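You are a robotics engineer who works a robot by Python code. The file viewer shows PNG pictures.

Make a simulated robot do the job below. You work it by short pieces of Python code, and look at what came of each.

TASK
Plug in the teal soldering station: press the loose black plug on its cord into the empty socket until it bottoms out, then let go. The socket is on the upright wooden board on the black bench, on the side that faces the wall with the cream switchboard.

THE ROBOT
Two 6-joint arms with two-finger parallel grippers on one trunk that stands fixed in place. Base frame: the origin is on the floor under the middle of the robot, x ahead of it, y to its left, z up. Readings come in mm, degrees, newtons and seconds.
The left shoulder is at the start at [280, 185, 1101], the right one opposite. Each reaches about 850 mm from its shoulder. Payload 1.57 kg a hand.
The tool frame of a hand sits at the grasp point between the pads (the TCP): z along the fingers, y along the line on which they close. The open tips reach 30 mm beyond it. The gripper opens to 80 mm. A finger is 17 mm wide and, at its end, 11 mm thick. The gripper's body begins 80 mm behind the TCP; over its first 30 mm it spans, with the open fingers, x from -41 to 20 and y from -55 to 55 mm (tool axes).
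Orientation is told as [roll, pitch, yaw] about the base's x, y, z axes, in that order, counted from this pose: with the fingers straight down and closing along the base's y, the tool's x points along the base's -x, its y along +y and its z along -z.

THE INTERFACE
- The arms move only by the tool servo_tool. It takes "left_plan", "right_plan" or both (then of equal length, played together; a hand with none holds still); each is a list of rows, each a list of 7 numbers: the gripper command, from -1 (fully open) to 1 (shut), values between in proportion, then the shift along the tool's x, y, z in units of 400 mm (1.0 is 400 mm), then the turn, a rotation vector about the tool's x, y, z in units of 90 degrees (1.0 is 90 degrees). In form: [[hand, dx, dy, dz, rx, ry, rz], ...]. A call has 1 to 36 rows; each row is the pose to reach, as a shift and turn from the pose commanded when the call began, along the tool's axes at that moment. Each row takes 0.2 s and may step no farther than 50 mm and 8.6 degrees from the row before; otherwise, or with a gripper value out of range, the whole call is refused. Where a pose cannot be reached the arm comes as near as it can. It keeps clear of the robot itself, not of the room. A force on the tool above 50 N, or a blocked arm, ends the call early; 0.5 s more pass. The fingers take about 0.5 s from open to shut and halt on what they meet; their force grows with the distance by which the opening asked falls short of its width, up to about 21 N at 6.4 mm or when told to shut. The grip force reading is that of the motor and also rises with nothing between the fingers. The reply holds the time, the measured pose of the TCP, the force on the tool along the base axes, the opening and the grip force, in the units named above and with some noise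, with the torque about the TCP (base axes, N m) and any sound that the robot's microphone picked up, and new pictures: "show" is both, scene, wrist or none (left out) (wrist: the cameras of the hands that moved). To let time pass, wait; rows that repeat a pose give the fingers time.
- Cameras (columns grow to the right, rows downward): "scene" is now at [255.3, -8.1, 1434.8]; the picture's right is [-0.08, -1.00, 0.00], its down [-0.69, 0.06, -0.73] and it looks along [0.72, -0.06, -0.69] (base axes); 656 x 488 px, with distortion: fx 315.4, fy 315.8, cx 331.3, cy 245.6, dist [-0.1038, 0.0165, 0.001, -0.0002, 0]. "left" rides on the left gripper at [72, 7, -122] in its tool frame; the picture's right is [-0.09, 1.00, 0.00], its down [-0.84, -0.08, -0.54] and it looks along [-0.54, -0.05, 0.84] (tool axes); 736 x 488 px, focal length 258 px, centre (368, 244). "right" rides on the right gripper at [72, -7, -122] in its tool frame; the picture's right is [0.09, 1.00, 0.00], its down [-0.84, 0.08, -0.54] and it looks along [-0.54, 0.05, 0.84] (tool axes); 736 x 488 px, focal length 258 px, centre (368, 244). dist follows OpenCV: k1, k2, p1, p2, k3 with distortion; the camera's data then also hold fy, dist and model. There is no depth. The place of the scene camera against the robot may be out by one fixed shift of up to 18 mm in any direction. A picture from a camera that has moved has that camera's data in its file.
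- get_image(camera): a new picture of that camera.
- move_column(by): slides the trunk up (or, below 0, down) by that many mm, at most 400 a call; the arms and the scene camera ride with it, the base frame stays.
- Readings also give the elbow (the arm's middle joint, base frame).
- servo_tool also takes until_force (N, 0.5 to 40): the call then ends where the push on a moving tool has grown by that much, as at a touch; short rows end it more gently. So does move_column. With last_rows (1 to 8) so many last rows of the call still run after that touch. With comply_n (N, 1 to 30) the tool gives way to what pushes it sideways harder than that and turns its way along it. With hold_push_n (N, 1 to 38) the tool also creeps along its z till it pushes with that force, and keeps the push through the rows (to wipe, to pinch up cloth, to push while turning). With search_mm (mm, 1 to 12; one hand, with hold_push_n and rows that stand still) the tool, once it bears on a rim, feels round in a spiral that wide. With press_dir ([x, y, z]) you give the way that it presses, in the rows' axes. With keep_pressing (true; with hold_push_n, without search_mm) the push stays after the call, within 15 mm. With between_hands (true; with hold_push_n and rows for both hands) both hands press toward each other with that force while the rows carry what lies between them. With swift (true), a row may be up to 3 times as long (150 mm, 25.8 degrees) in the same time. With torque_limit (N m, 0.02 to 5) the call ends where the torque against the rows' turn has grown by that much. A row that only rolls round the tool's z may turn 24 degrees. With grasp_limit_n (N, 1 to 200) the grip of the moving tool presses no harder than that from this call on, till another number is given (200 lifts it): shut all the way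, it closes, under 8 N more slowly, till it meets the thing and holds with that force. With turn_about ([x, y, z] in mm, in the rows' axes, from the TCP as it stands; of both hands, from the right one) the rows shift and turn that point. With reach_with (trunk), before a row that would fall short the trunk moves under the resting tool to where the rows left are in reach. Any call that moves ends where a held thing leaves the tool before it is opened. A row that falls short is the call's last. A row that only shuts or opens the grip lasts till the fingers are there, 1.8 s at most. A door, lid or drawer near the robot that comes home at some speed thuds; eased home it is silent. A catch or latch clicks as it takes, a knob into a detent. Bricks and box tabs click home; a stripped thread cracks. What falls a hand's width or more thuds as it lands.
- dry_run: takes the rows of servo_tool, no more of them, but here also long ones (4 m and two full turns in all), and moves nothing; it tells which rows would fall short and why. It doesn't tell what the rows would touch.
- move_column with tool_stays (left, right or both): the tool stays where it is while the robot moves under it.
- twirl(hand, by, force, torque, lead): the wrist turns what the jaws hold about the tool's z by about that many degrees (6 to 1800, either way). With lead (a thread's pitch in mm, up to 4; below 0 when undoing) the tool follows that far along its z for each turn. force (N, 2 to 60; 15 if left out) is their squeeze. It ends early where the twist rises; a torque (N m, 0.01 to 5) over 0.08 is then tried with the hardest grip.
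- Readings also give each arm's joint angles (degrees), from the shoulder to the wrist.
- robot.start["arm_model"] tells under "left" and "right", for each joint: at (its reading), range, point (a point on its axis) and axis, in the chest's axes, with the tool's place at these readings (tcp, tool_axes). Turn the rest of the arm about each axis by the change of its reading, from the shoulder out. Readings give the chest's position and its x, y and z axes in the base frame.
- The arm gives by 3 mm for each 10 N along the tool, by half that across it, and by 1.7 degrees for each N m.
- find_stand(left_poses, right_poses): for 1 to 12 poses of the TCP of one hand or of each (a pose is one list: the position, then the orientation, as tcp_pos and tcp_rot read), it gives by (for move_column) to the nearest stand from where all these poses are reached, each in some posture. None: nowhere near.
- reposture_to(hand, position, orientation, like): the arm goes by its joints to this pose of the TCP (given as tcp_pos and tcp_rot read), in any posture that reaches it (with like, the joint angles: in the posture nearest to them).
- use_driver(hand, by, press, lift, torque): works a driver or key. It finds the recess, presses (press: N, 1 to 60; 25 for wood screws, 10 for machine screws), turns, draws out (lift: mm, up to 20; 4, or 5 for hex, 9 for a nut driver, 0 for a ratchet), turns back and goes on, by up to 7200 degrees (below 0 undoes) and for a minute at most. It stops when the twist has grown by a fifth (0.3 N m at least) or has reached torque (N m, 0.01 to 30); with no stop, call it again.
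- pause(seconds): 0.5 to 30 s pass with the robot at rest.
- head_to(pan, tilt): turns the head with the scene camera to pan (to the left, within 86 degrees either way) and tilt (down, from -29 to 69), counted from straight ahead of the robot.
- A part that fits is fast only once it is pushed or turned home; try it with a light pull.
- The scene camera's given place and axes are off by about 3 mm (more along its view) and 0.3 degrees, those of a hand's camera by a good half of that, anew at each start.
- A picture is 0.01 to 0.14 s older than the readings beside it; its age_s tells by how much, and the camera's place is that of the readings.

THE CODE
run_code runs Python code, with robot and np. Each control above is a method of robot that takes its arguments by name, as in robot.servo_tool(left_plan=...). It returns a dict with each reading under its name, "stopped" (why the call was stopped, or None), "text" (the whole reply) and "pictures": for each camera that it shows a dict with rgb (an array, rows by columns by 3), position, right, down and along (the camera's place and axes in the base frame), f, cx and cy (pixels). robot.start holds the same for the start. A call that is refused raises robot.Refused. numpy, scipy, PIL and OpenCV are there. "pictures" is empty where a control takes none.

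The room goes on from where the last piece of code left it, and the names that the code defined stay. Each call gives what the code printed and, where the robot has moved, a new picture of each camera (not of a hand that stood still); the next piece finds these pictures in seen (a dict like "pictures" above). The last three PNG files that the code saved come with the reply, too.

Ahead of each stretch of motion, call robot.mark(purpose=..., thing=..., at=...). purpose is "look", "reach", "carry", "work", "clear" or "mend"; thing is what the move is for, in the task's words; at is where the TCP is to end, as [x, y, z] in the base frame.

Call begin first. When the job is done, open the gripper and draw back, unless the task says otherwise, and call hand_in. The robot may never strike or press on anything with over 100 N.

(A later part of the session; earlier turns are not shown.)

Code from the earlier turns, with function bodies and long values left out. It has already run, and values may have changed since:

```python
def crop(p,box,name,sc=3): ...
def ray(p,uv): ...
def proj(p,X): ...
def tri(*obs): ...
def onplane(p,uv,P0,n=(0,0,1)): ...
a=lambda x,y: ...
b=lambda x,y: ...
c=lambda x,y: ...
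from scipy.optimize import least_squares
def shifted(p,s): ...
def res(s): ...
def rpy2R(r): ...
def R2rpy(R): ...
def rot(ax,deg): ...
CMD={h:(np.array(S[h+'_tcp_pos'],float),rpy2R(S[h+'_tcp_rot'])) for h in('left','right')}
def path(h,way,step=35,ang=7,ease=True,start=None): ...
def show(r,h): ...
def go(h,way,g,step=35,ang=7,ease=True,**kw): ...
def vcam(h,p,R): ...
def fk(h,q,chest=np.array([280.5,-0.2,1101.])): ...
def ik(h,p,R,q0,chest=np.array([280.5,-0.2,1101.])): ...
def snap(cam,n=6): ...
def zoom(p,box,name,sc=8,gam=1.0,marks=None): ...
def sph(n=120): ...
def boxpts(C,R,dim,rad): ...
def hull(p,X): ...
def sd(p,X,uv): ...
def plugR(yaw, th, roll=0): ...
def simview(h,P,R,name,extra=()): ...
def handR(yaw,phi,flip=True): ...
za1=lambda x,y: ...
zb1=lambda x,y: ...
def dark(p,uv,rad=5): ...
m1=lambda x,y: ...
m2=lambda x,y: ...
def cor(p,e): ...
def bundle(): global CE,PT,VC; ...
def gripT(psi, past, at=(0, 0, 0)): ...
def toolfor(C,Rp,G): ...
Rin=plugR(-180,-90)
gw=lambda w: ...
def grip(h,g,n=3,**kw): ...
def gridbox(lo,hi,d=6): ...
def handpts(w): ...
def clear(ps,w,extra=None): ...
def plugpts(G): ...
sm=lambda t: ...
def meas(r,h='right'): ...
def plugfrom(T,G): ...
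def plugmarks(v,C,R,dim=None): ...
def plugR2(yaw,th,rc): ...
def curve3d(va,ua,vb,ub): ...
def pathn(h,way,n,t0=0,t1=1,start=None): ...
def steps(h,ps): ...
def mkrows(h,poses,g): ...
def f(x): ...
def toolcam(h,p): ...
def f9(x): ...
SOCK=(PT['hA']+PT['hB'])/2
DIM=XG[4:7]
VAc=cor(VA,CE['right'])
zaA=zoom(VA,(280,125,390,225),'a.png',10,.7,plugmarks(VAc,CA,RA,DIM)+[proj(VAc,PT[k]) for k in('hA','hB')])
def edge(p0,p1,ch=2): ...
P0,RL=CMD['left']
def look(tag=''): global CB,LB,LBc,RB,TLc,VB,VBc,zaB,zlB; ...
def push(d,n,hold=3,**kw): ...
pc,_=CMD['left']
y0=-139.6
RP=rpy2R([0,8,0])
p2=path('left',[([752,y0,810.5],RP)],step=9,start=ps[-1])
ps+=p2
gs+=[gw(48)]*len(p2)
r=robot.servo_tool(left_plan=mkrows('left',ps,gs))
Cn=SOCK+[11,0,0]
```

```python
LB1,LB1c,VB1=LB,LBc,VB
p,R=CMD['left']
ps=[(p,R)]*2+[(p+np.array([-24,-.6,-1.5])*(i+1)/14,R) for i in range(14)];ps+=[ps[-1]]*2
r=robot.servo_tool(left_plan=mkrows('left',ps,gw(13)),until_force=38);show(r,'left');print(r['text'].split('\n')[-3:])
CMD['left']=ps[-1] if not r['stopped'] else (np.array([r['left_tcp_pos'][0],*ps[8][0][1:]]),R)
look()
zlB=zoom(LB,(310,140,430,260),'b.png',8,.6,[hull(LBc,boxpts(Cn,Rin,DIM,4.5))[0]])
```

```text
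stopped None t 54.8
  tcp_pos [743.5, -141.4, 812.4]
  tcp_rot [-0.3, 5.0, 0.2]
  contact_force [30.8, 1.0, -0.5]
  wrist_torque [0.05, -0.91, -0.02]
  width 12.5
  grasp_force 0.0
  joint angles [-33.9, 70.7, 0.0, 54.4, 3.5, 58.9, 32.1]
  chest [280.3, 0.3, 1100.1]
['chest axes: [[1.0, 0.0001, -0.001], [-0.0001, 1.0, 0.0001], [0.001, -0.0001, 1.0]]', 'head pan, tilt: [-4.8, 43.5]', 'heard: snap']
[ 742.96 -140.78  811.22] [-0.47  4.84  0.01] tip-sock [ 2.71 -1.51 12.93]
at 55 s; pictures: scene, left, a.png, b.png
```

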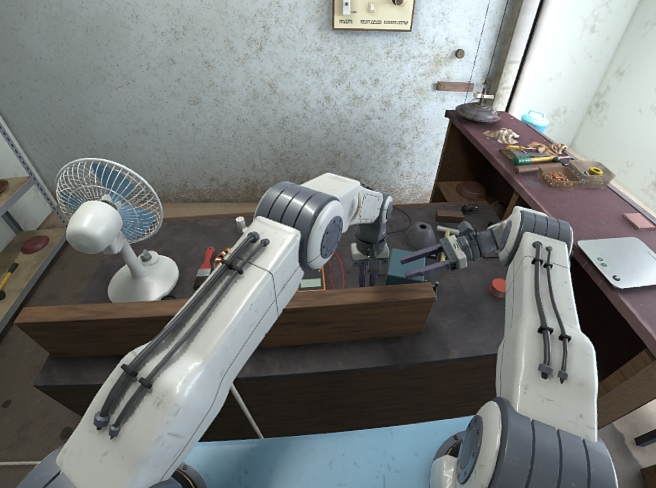

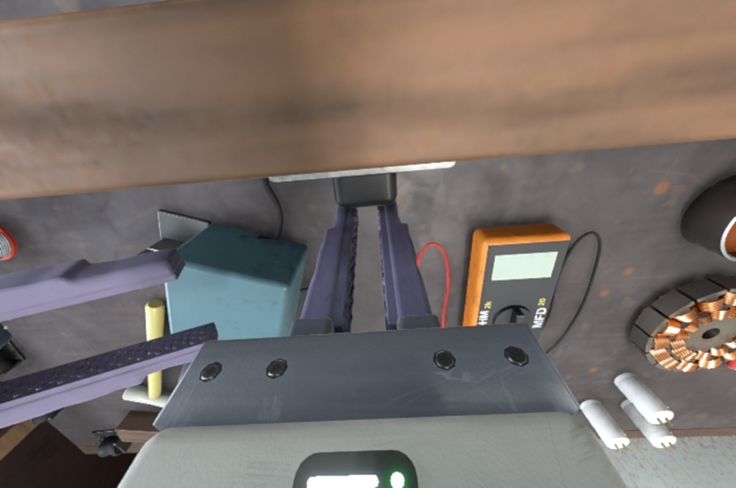

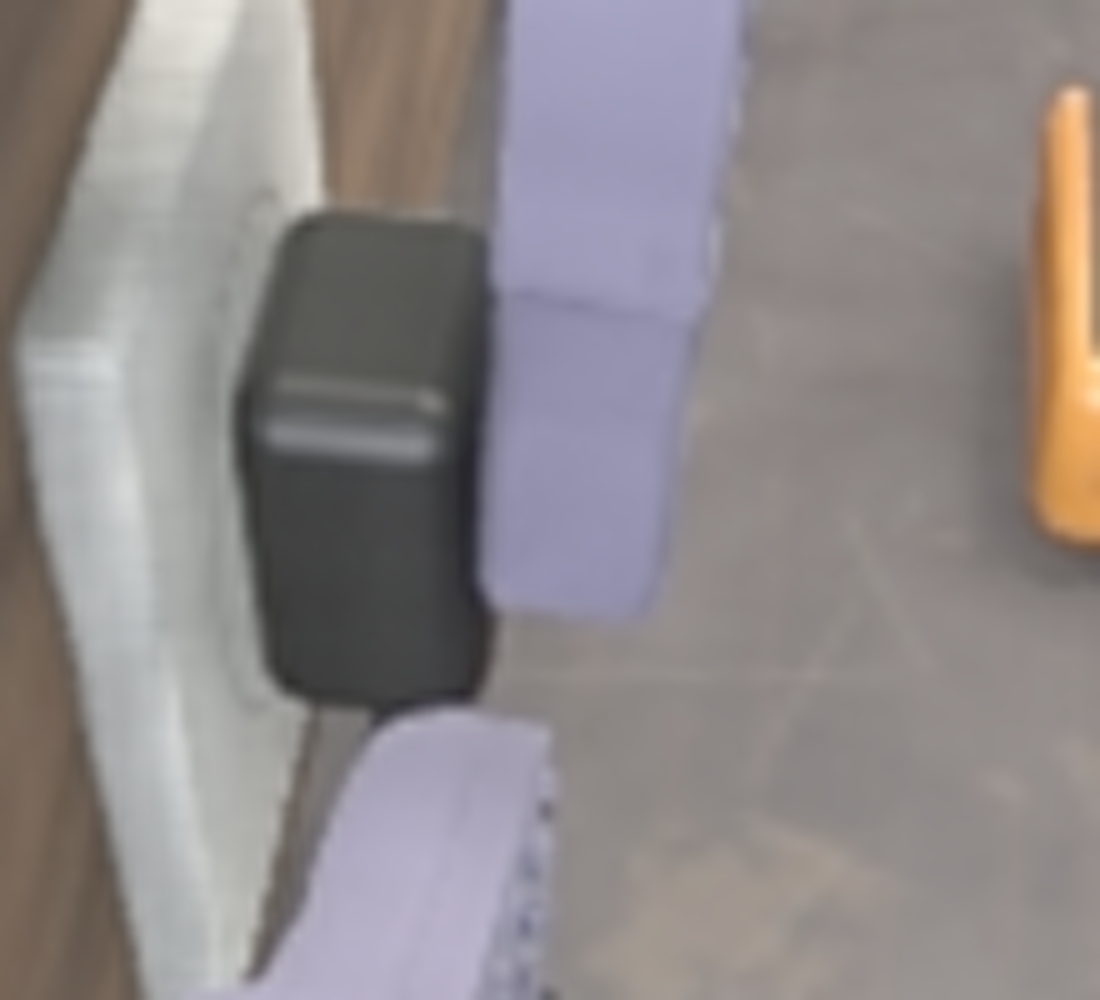

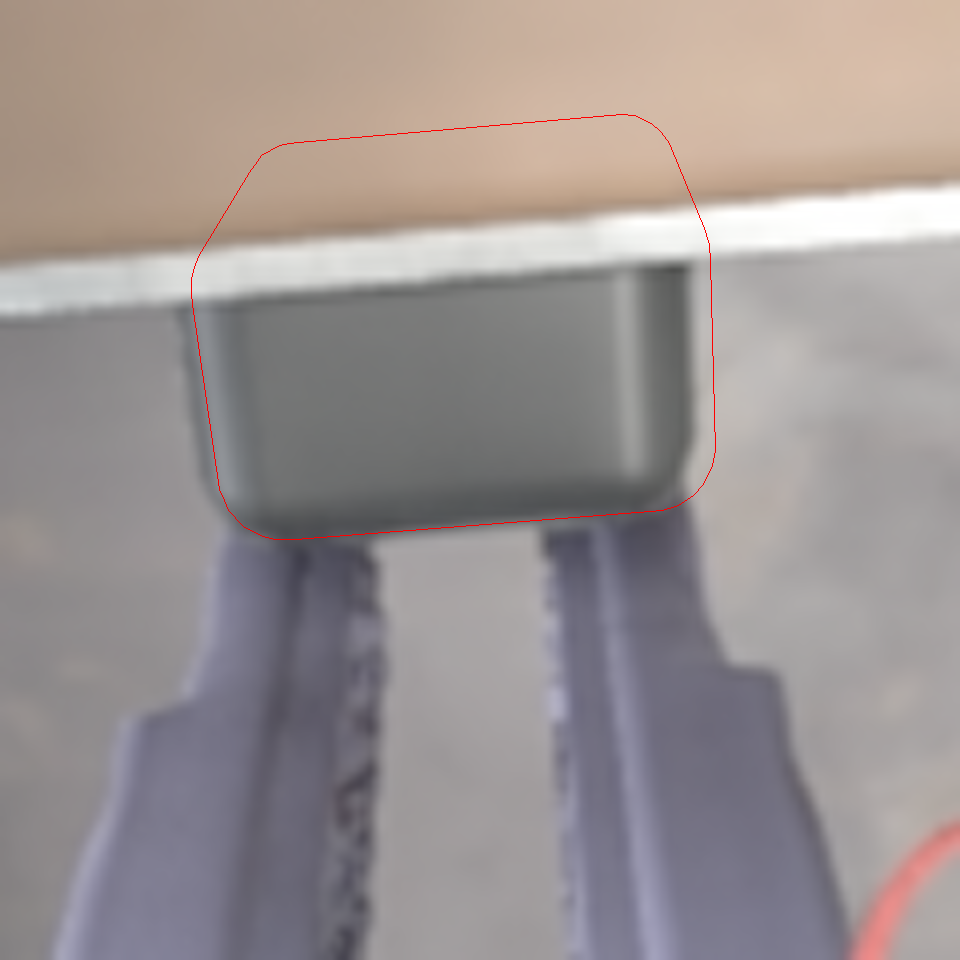

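```python
VB2=VB
p,R=CMD['left'];pb=np.array([749,-139.6,810.])
ps=[(p+(pb-p)*t,R) for t in(.4,.8,1,1,1,1)];gs=[gw(13)]*3+[gw(50)]*3
p2=path('left',[([724,-139.6,799],RL)],step=9,start=ps[-1]);ps+=p2;gs+=[gw(50)]*len(p2)
robot.mark(purpose='work',thing='check the black plug with a light pull',at=[724,-139.6,799])
r=robot.servo_tool(left_plan=mkrows('left',ps,gs));show(r,'left');CMD['left']=ps[-1]
look();VB3=VB
if not r['stopped'] and np.linalg.norm(r['left_contact_force'])<3:
    r=grip('left',1)
```

```text
stopped None t 57.8
  tcp_pos [723.5, -139.3, 799.0]
  tcp_rot [-0.1, 5.3, 0.1]
  contact_force [0.6, 0.4, 0.0]
  wrist_torque [-0.02, 0.0, 0.02]
  width 49.8
  grasp_force 0.1
  joint angles [-35.0, 69.5, 0.0, 60.3, 3.7, 54.5, 32.7]
  chest [279.5, -1.1, 1101.4]
[ 723.97 -140.24  797.5 ] [-0.12  5.1   0.02] tip-sock [-16.34  -0.87  -0.65]
stopped None t 58.8
  tcp_pos [723.4, -139.2, 798.9]
  tcp_rot [-0.1, 5.4, 0.0]
  contact_force [-0.1, 1.1, 0.7]
  wrist_torque [0.02, -0.01, -0.01]
  width 35.5
  grasp_force 21.1
  joint angles [-35.0, 69.5, 0.0, 60.3, 3.7, 54.5, 32.7]
  chest [279.5, -1.1, 1101.4]
at 59 s; pictures: scene, left, a.png, b.png
```

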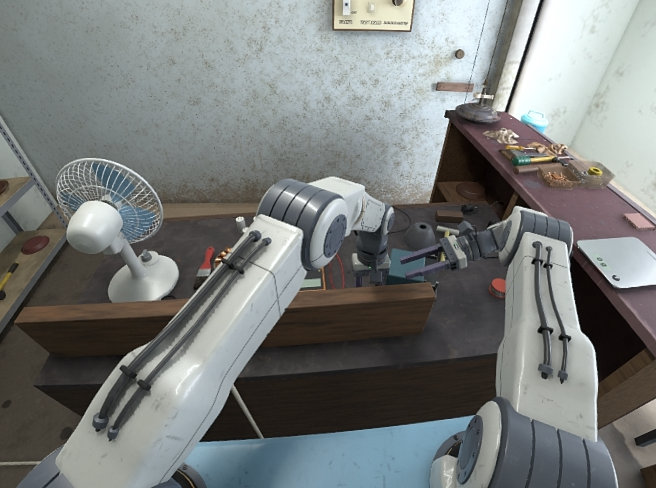

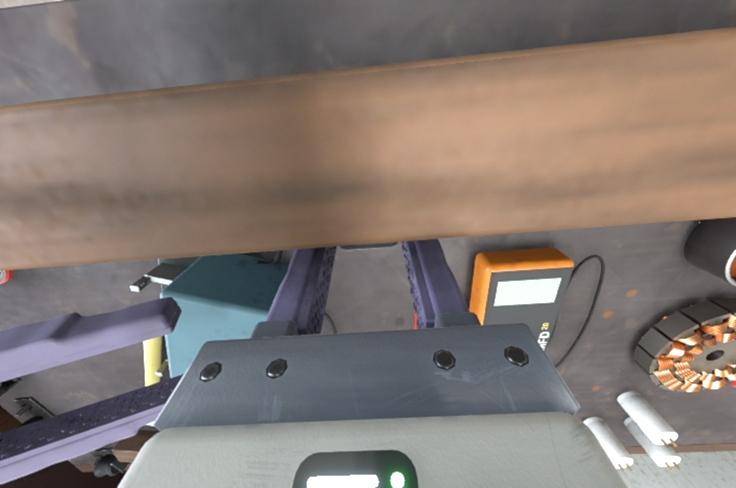

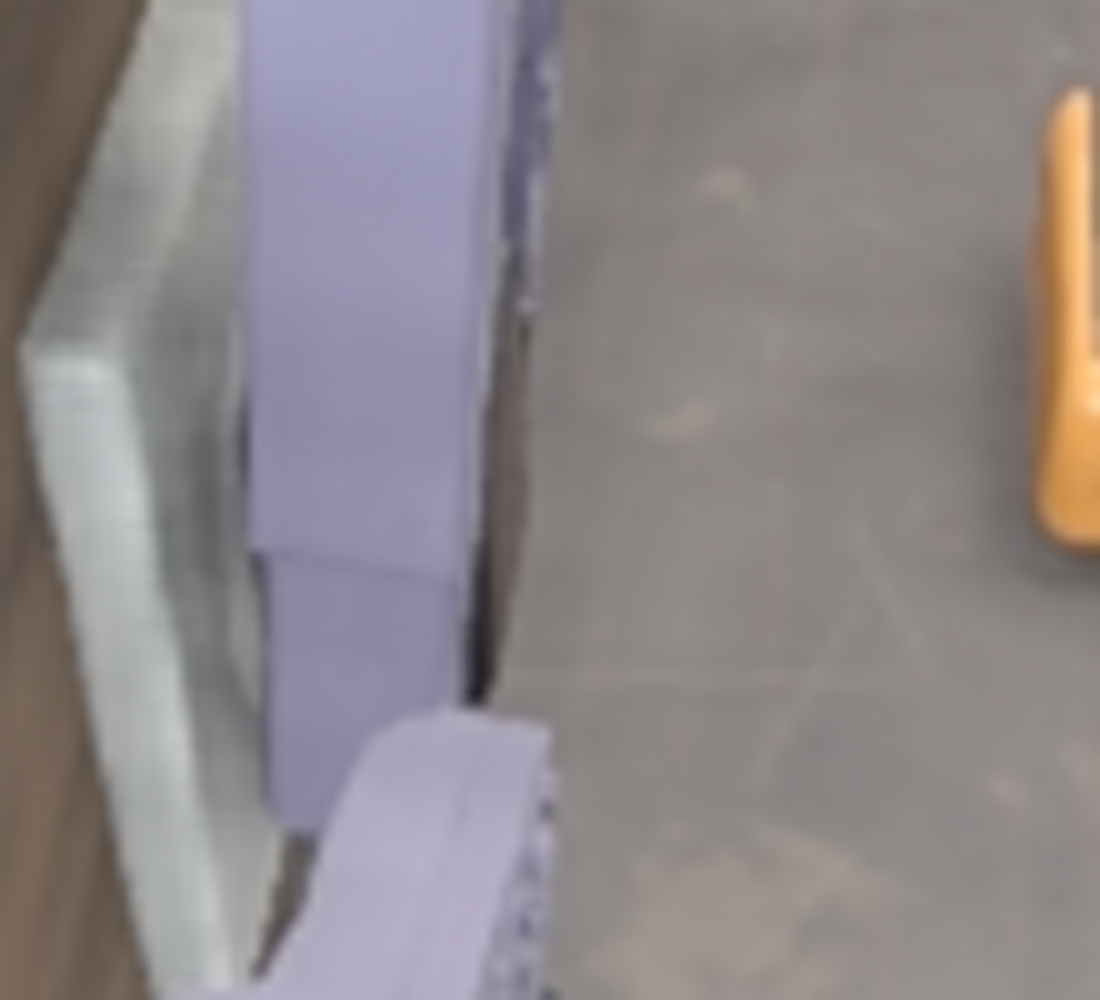

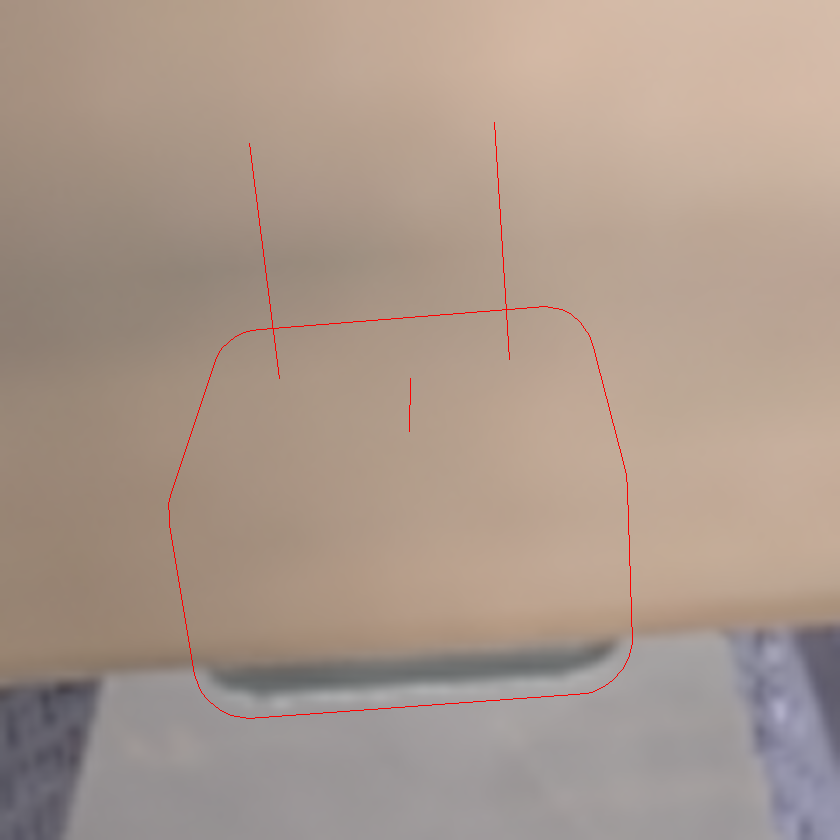

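```python
Tb=toolcam('left',snap('left',1))
r=push([3.5,0,0],4,hold=3)
print('true shift',toolcam('left',snap('left',1))[0]-Tb[0])
```

```text
stopped None t 60.3
  tcp_pos [723.4, -139.2, 798.9]
  tcp_rot [-0.1, 5.4, 0.1]
  contact_force [-7.3, -0.8, -0.5]
  wrist_torque [-0.02, -0.08, 0.04]
  width 35.5
  grasp_force 21.1
  joint angles [-34.9, 69.7, 0.0, 60.1, 3.8, 54.7, 32.7]
  chest [279.3, -1.2, 1101.5]
["left joints allow a turn about the tool's z of: [200.0, -140.0]"]
true shift [ 0.04 -0.01  0.02]
at 60 s; pictures: scene
```

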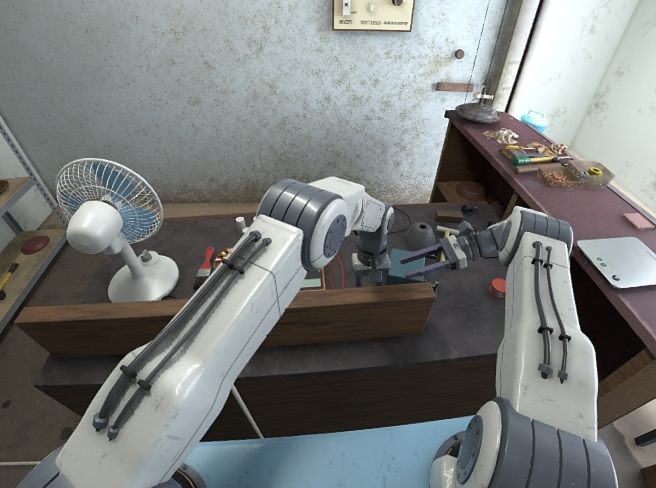

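```python
p0=np.array([723.5,-139.6,799.])
PL=[(p0,RL)]*4;gl=[1,1,gw(64),gw(64)]
p2=path('left',[([742,-139.6,838],RL),([778,-130,925],RL)],step=20,start=PL[-1]);PL+=p2;gl+=[-1]*len(p2)
pr_=path('right',[([768,-305,905],CMD['right'][1])],step=12);PR=[CMD['right']]*2+pr_;PR+=[PR[-1]]*(len(PL)-len(PR))
gr=[gw(40)]*4+[-1]*(len(PL)-4)
clear(PL,80);clear(PR,80)
robot.mark(purpose='clear',thing='black plug',at=[778,-130,925])
r=robot.servo_tool(left_plan=mkrows('left',PL,gl),right_plan=mkrows('right',PR,gr));show(r,'left');show(r,'right');print(r['text'].split('\n')[-1])
CMD['left'],CMD['right']=PL[-1],PR[-1]
VE=snap('right',10);VEc=cor(VE,CE['right']);LE=snap('left',10);LEc=cor(LE,CE['left'])
for v,vc,nm in((VE,VEc,'a.png'),(LE,LEc,'b.png')):
    u=proj(vc,Cn)[0].astype(int);zoom(v,(u[0]-55,u[1]-45,u[0]+55,u[1]+45),nm,9,.7,[hull(vc,boxpts(Cn,Rin,DIM,4.5))[0]])
zoom(LE,(120,100,600,340),'c.png',3,.8,[proj(LEc,PT[k]) for k in('snr','sfr','d1','d2','d3','d4')])
```

```text
{('fing', 'board'): (13.9, 0), ('fing', 'sock'): (2.4, 0), ('body', 'board'): (25.5, 3)}
{('fing', 'board'): (16.5, 0)}
stopped None t 63.5
  tcp_pos [778.0, -125.7, 926.1]
  tcp_rot [-0.1, 5.4, 0.1]
  contact_force [-0.5, 0.2, 0.5]
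  wrist_torque [-0.01, -0.04, -0.01]
  width 79.4
  grasp_force 0.0
  joint angles [-31.1, 66.6, 0.0, 39.8, 2.8, 78.2, 30.4]
  chest [279.5, -1.1, 1101.4]
stopped None t 63.5
  tcp_pos [768.1, -305.7, 902.7]
  tcp_rot [0.2, 69.1, -89.9]
  contact_force [0.2, 0.7, -0.5]
  wrist_torque [0.0, 0.01, 0.0]
  width 80.1
  grasp_force 0.0
  joint angles [34.2, 80.2, 0.0, 45.0, 52.6, 102.9, 43.9]
  chest [279.5, -1.1, 1101.4]
head pan, tilt: [-4.8, 43.5]
at 64 s; pictures: scene, right, left, a.png, b.png, c.png
```

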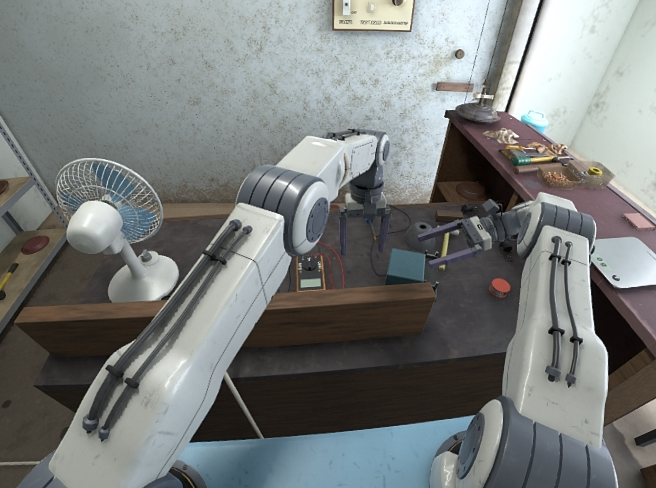

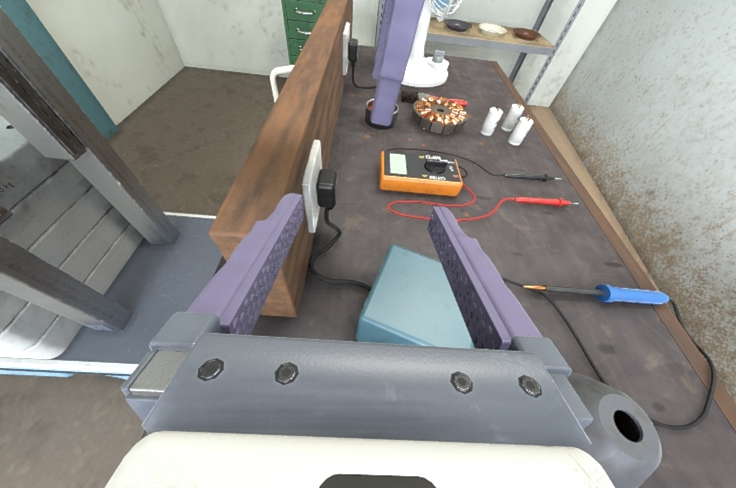

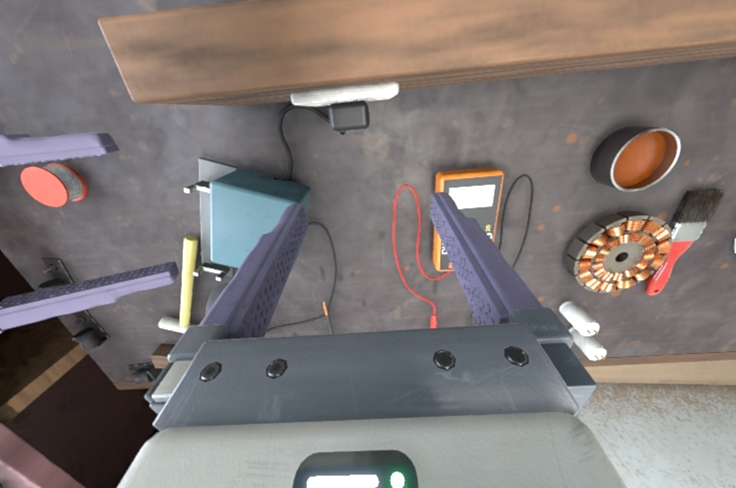

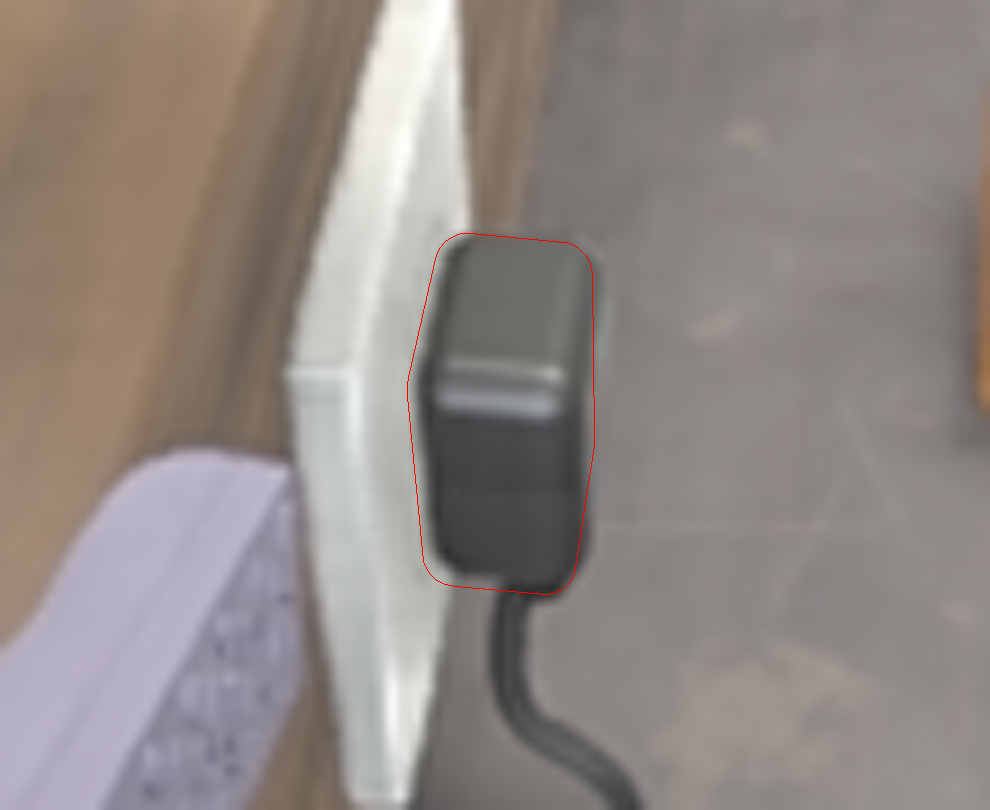

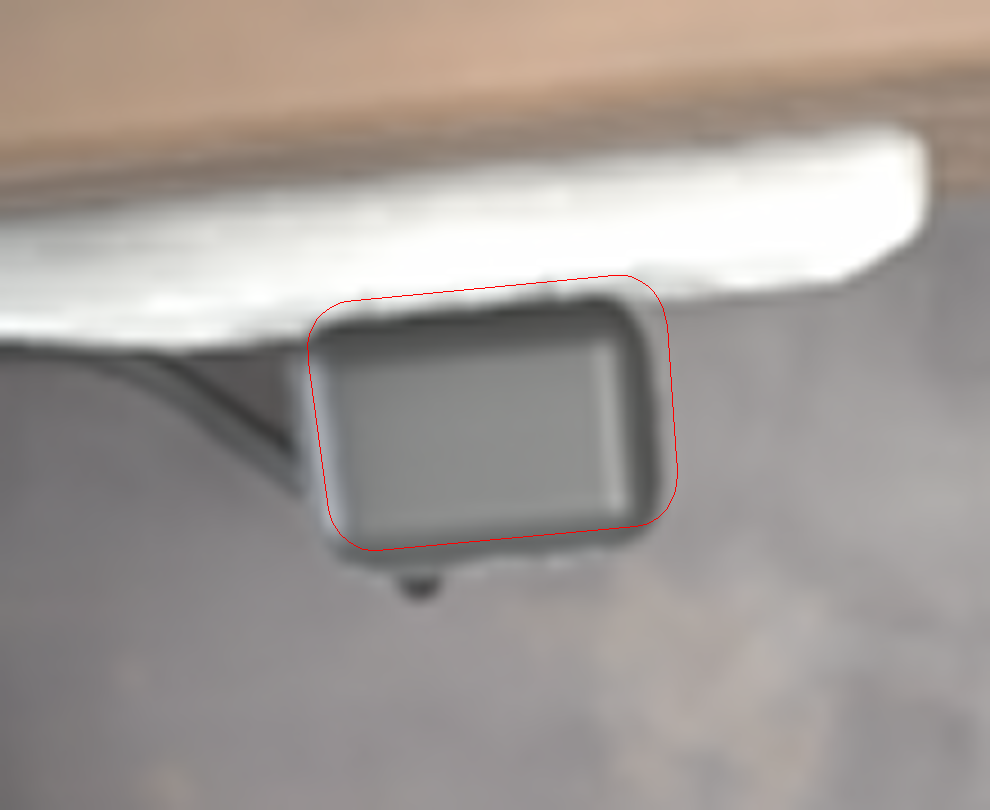

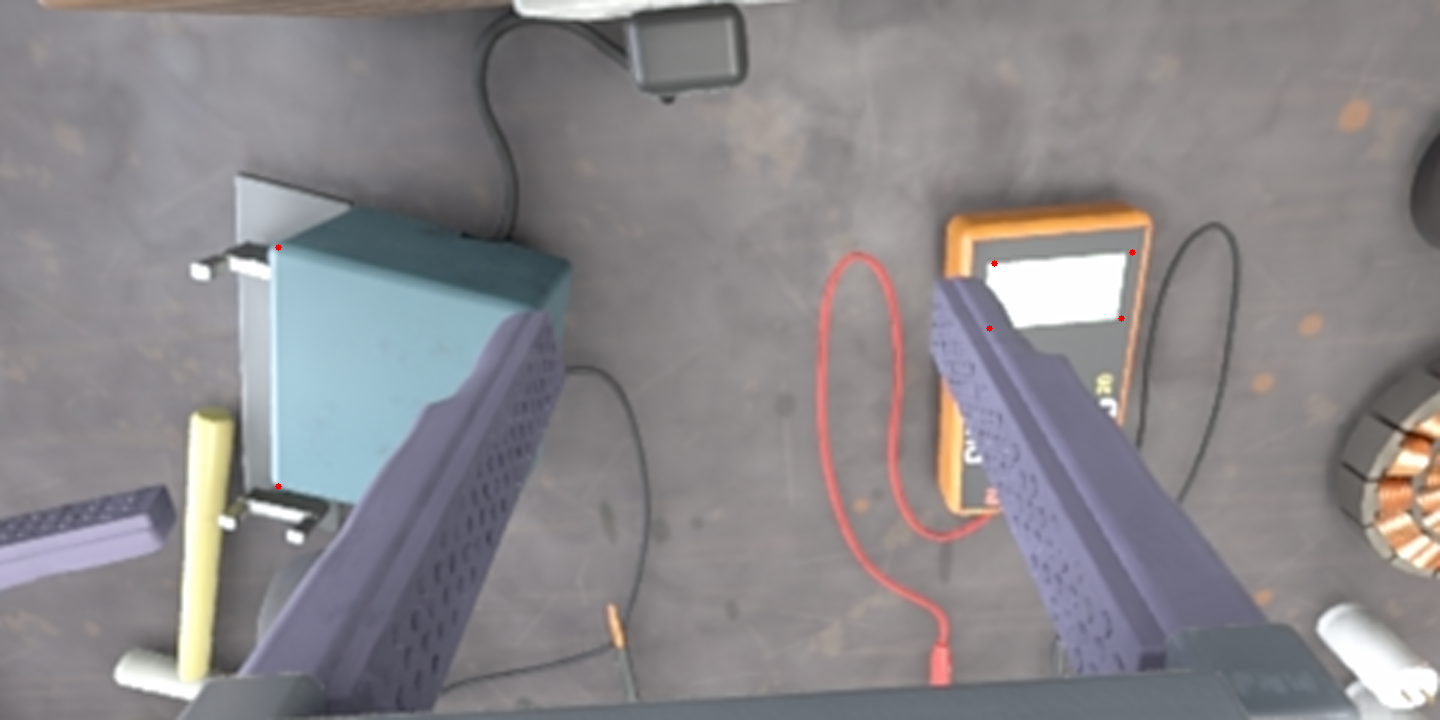

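```python
from scipy.ndimage import map_coordinates
def edgew(p,vc,A,B):
    t=np.linspace(0,1,240)[:,None];X=np.array(A,float)*(1-t)+np.array(B,float)*t;u=proj(vc,X)
    v=map_coordinates(p['rgb'].mean(2),[u[:,1],u[:,0]],order=3);return X[np.abs(np.gradient(v)).argmax()]
# right camera, same viewpoint: align on the two holes, then read the plug's front edge
def f(s):
    v=shifted(VAc,[s[0],0,s[1]]);return np.r_[proj(v,PT['hA'])[0]-zaA(286,408),proj(v,PT['hB'])[0]-zaA(255,530)]
s=least_squares(f,[0,0]).x;print('shift',s)
for nm,p in(('before press',VB1),('pressed',VB2),('final',VE)):
    vc=shifted(cor(p,CE['right']),[s[0],0,s[1]])
    fr=np.mean([edgew(p,vc,[706,SOCK[1]-14,z],[718,SOCK[1]-14,z])[0] for z in(772,776,780,794,797)])
    bk=np.mean([edgew(p,vc,[693,SOCK[1]+y,825],[702,SOCK[1]+y,825])[0] for y in(-30,-20,-10,0,10)])
    print(nm,'plug front',round(fr,2),'plate back edge',round(bk,2),'diff',round(fr-bk,2),'socket face',SOCK[0].round(2))
pf=np.mean([edgew(LE,LEc,[704,SOCK[1]+y,746],[716,SOCK[1]+y,746])[0] for y in(-34,-30,30,34)])
pb_=np.mean([edgew(LE,LEc,[727,SOCK[1]+y,800],[738,SOCK[1]+y,800])[0] for y in(-1,3,7)])
print('from above: plate face',pf,'plug back',pb_,'stands out',pb_-pf,'plug thickness',DIM[0])
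u=proj(VEc,[720,362,785])[0].astype(int);zoom(VE,(u[0]-30,u[1]-35,u[0]+30,u[1]+35),'a.png',12,.8)
```

```text
shift [-1.02 -2.42]
before press plug front 713.61 plate back edge 700.18 diff 13.43 socket face 708.68
pressed plug front 707.87 plate back edge 698.9 diff 8.97 socket face 708.68
final plug front 708.71 plate back edge 699.92 diff 8.79 socket face 708.68
from above: plate face 709.4979079497907 plug back 732.3389121338911 stands out 22.84100418410037 plug thickness 21.963449930181103
at 64 s; pictures: a.png
```

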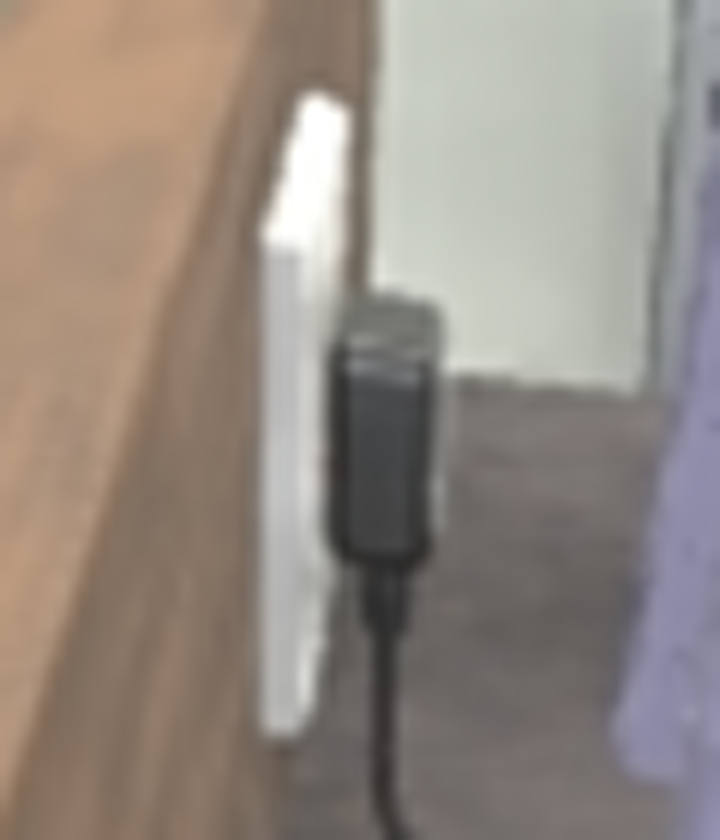

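Request:
hand_in()

```text
Handed in.
```

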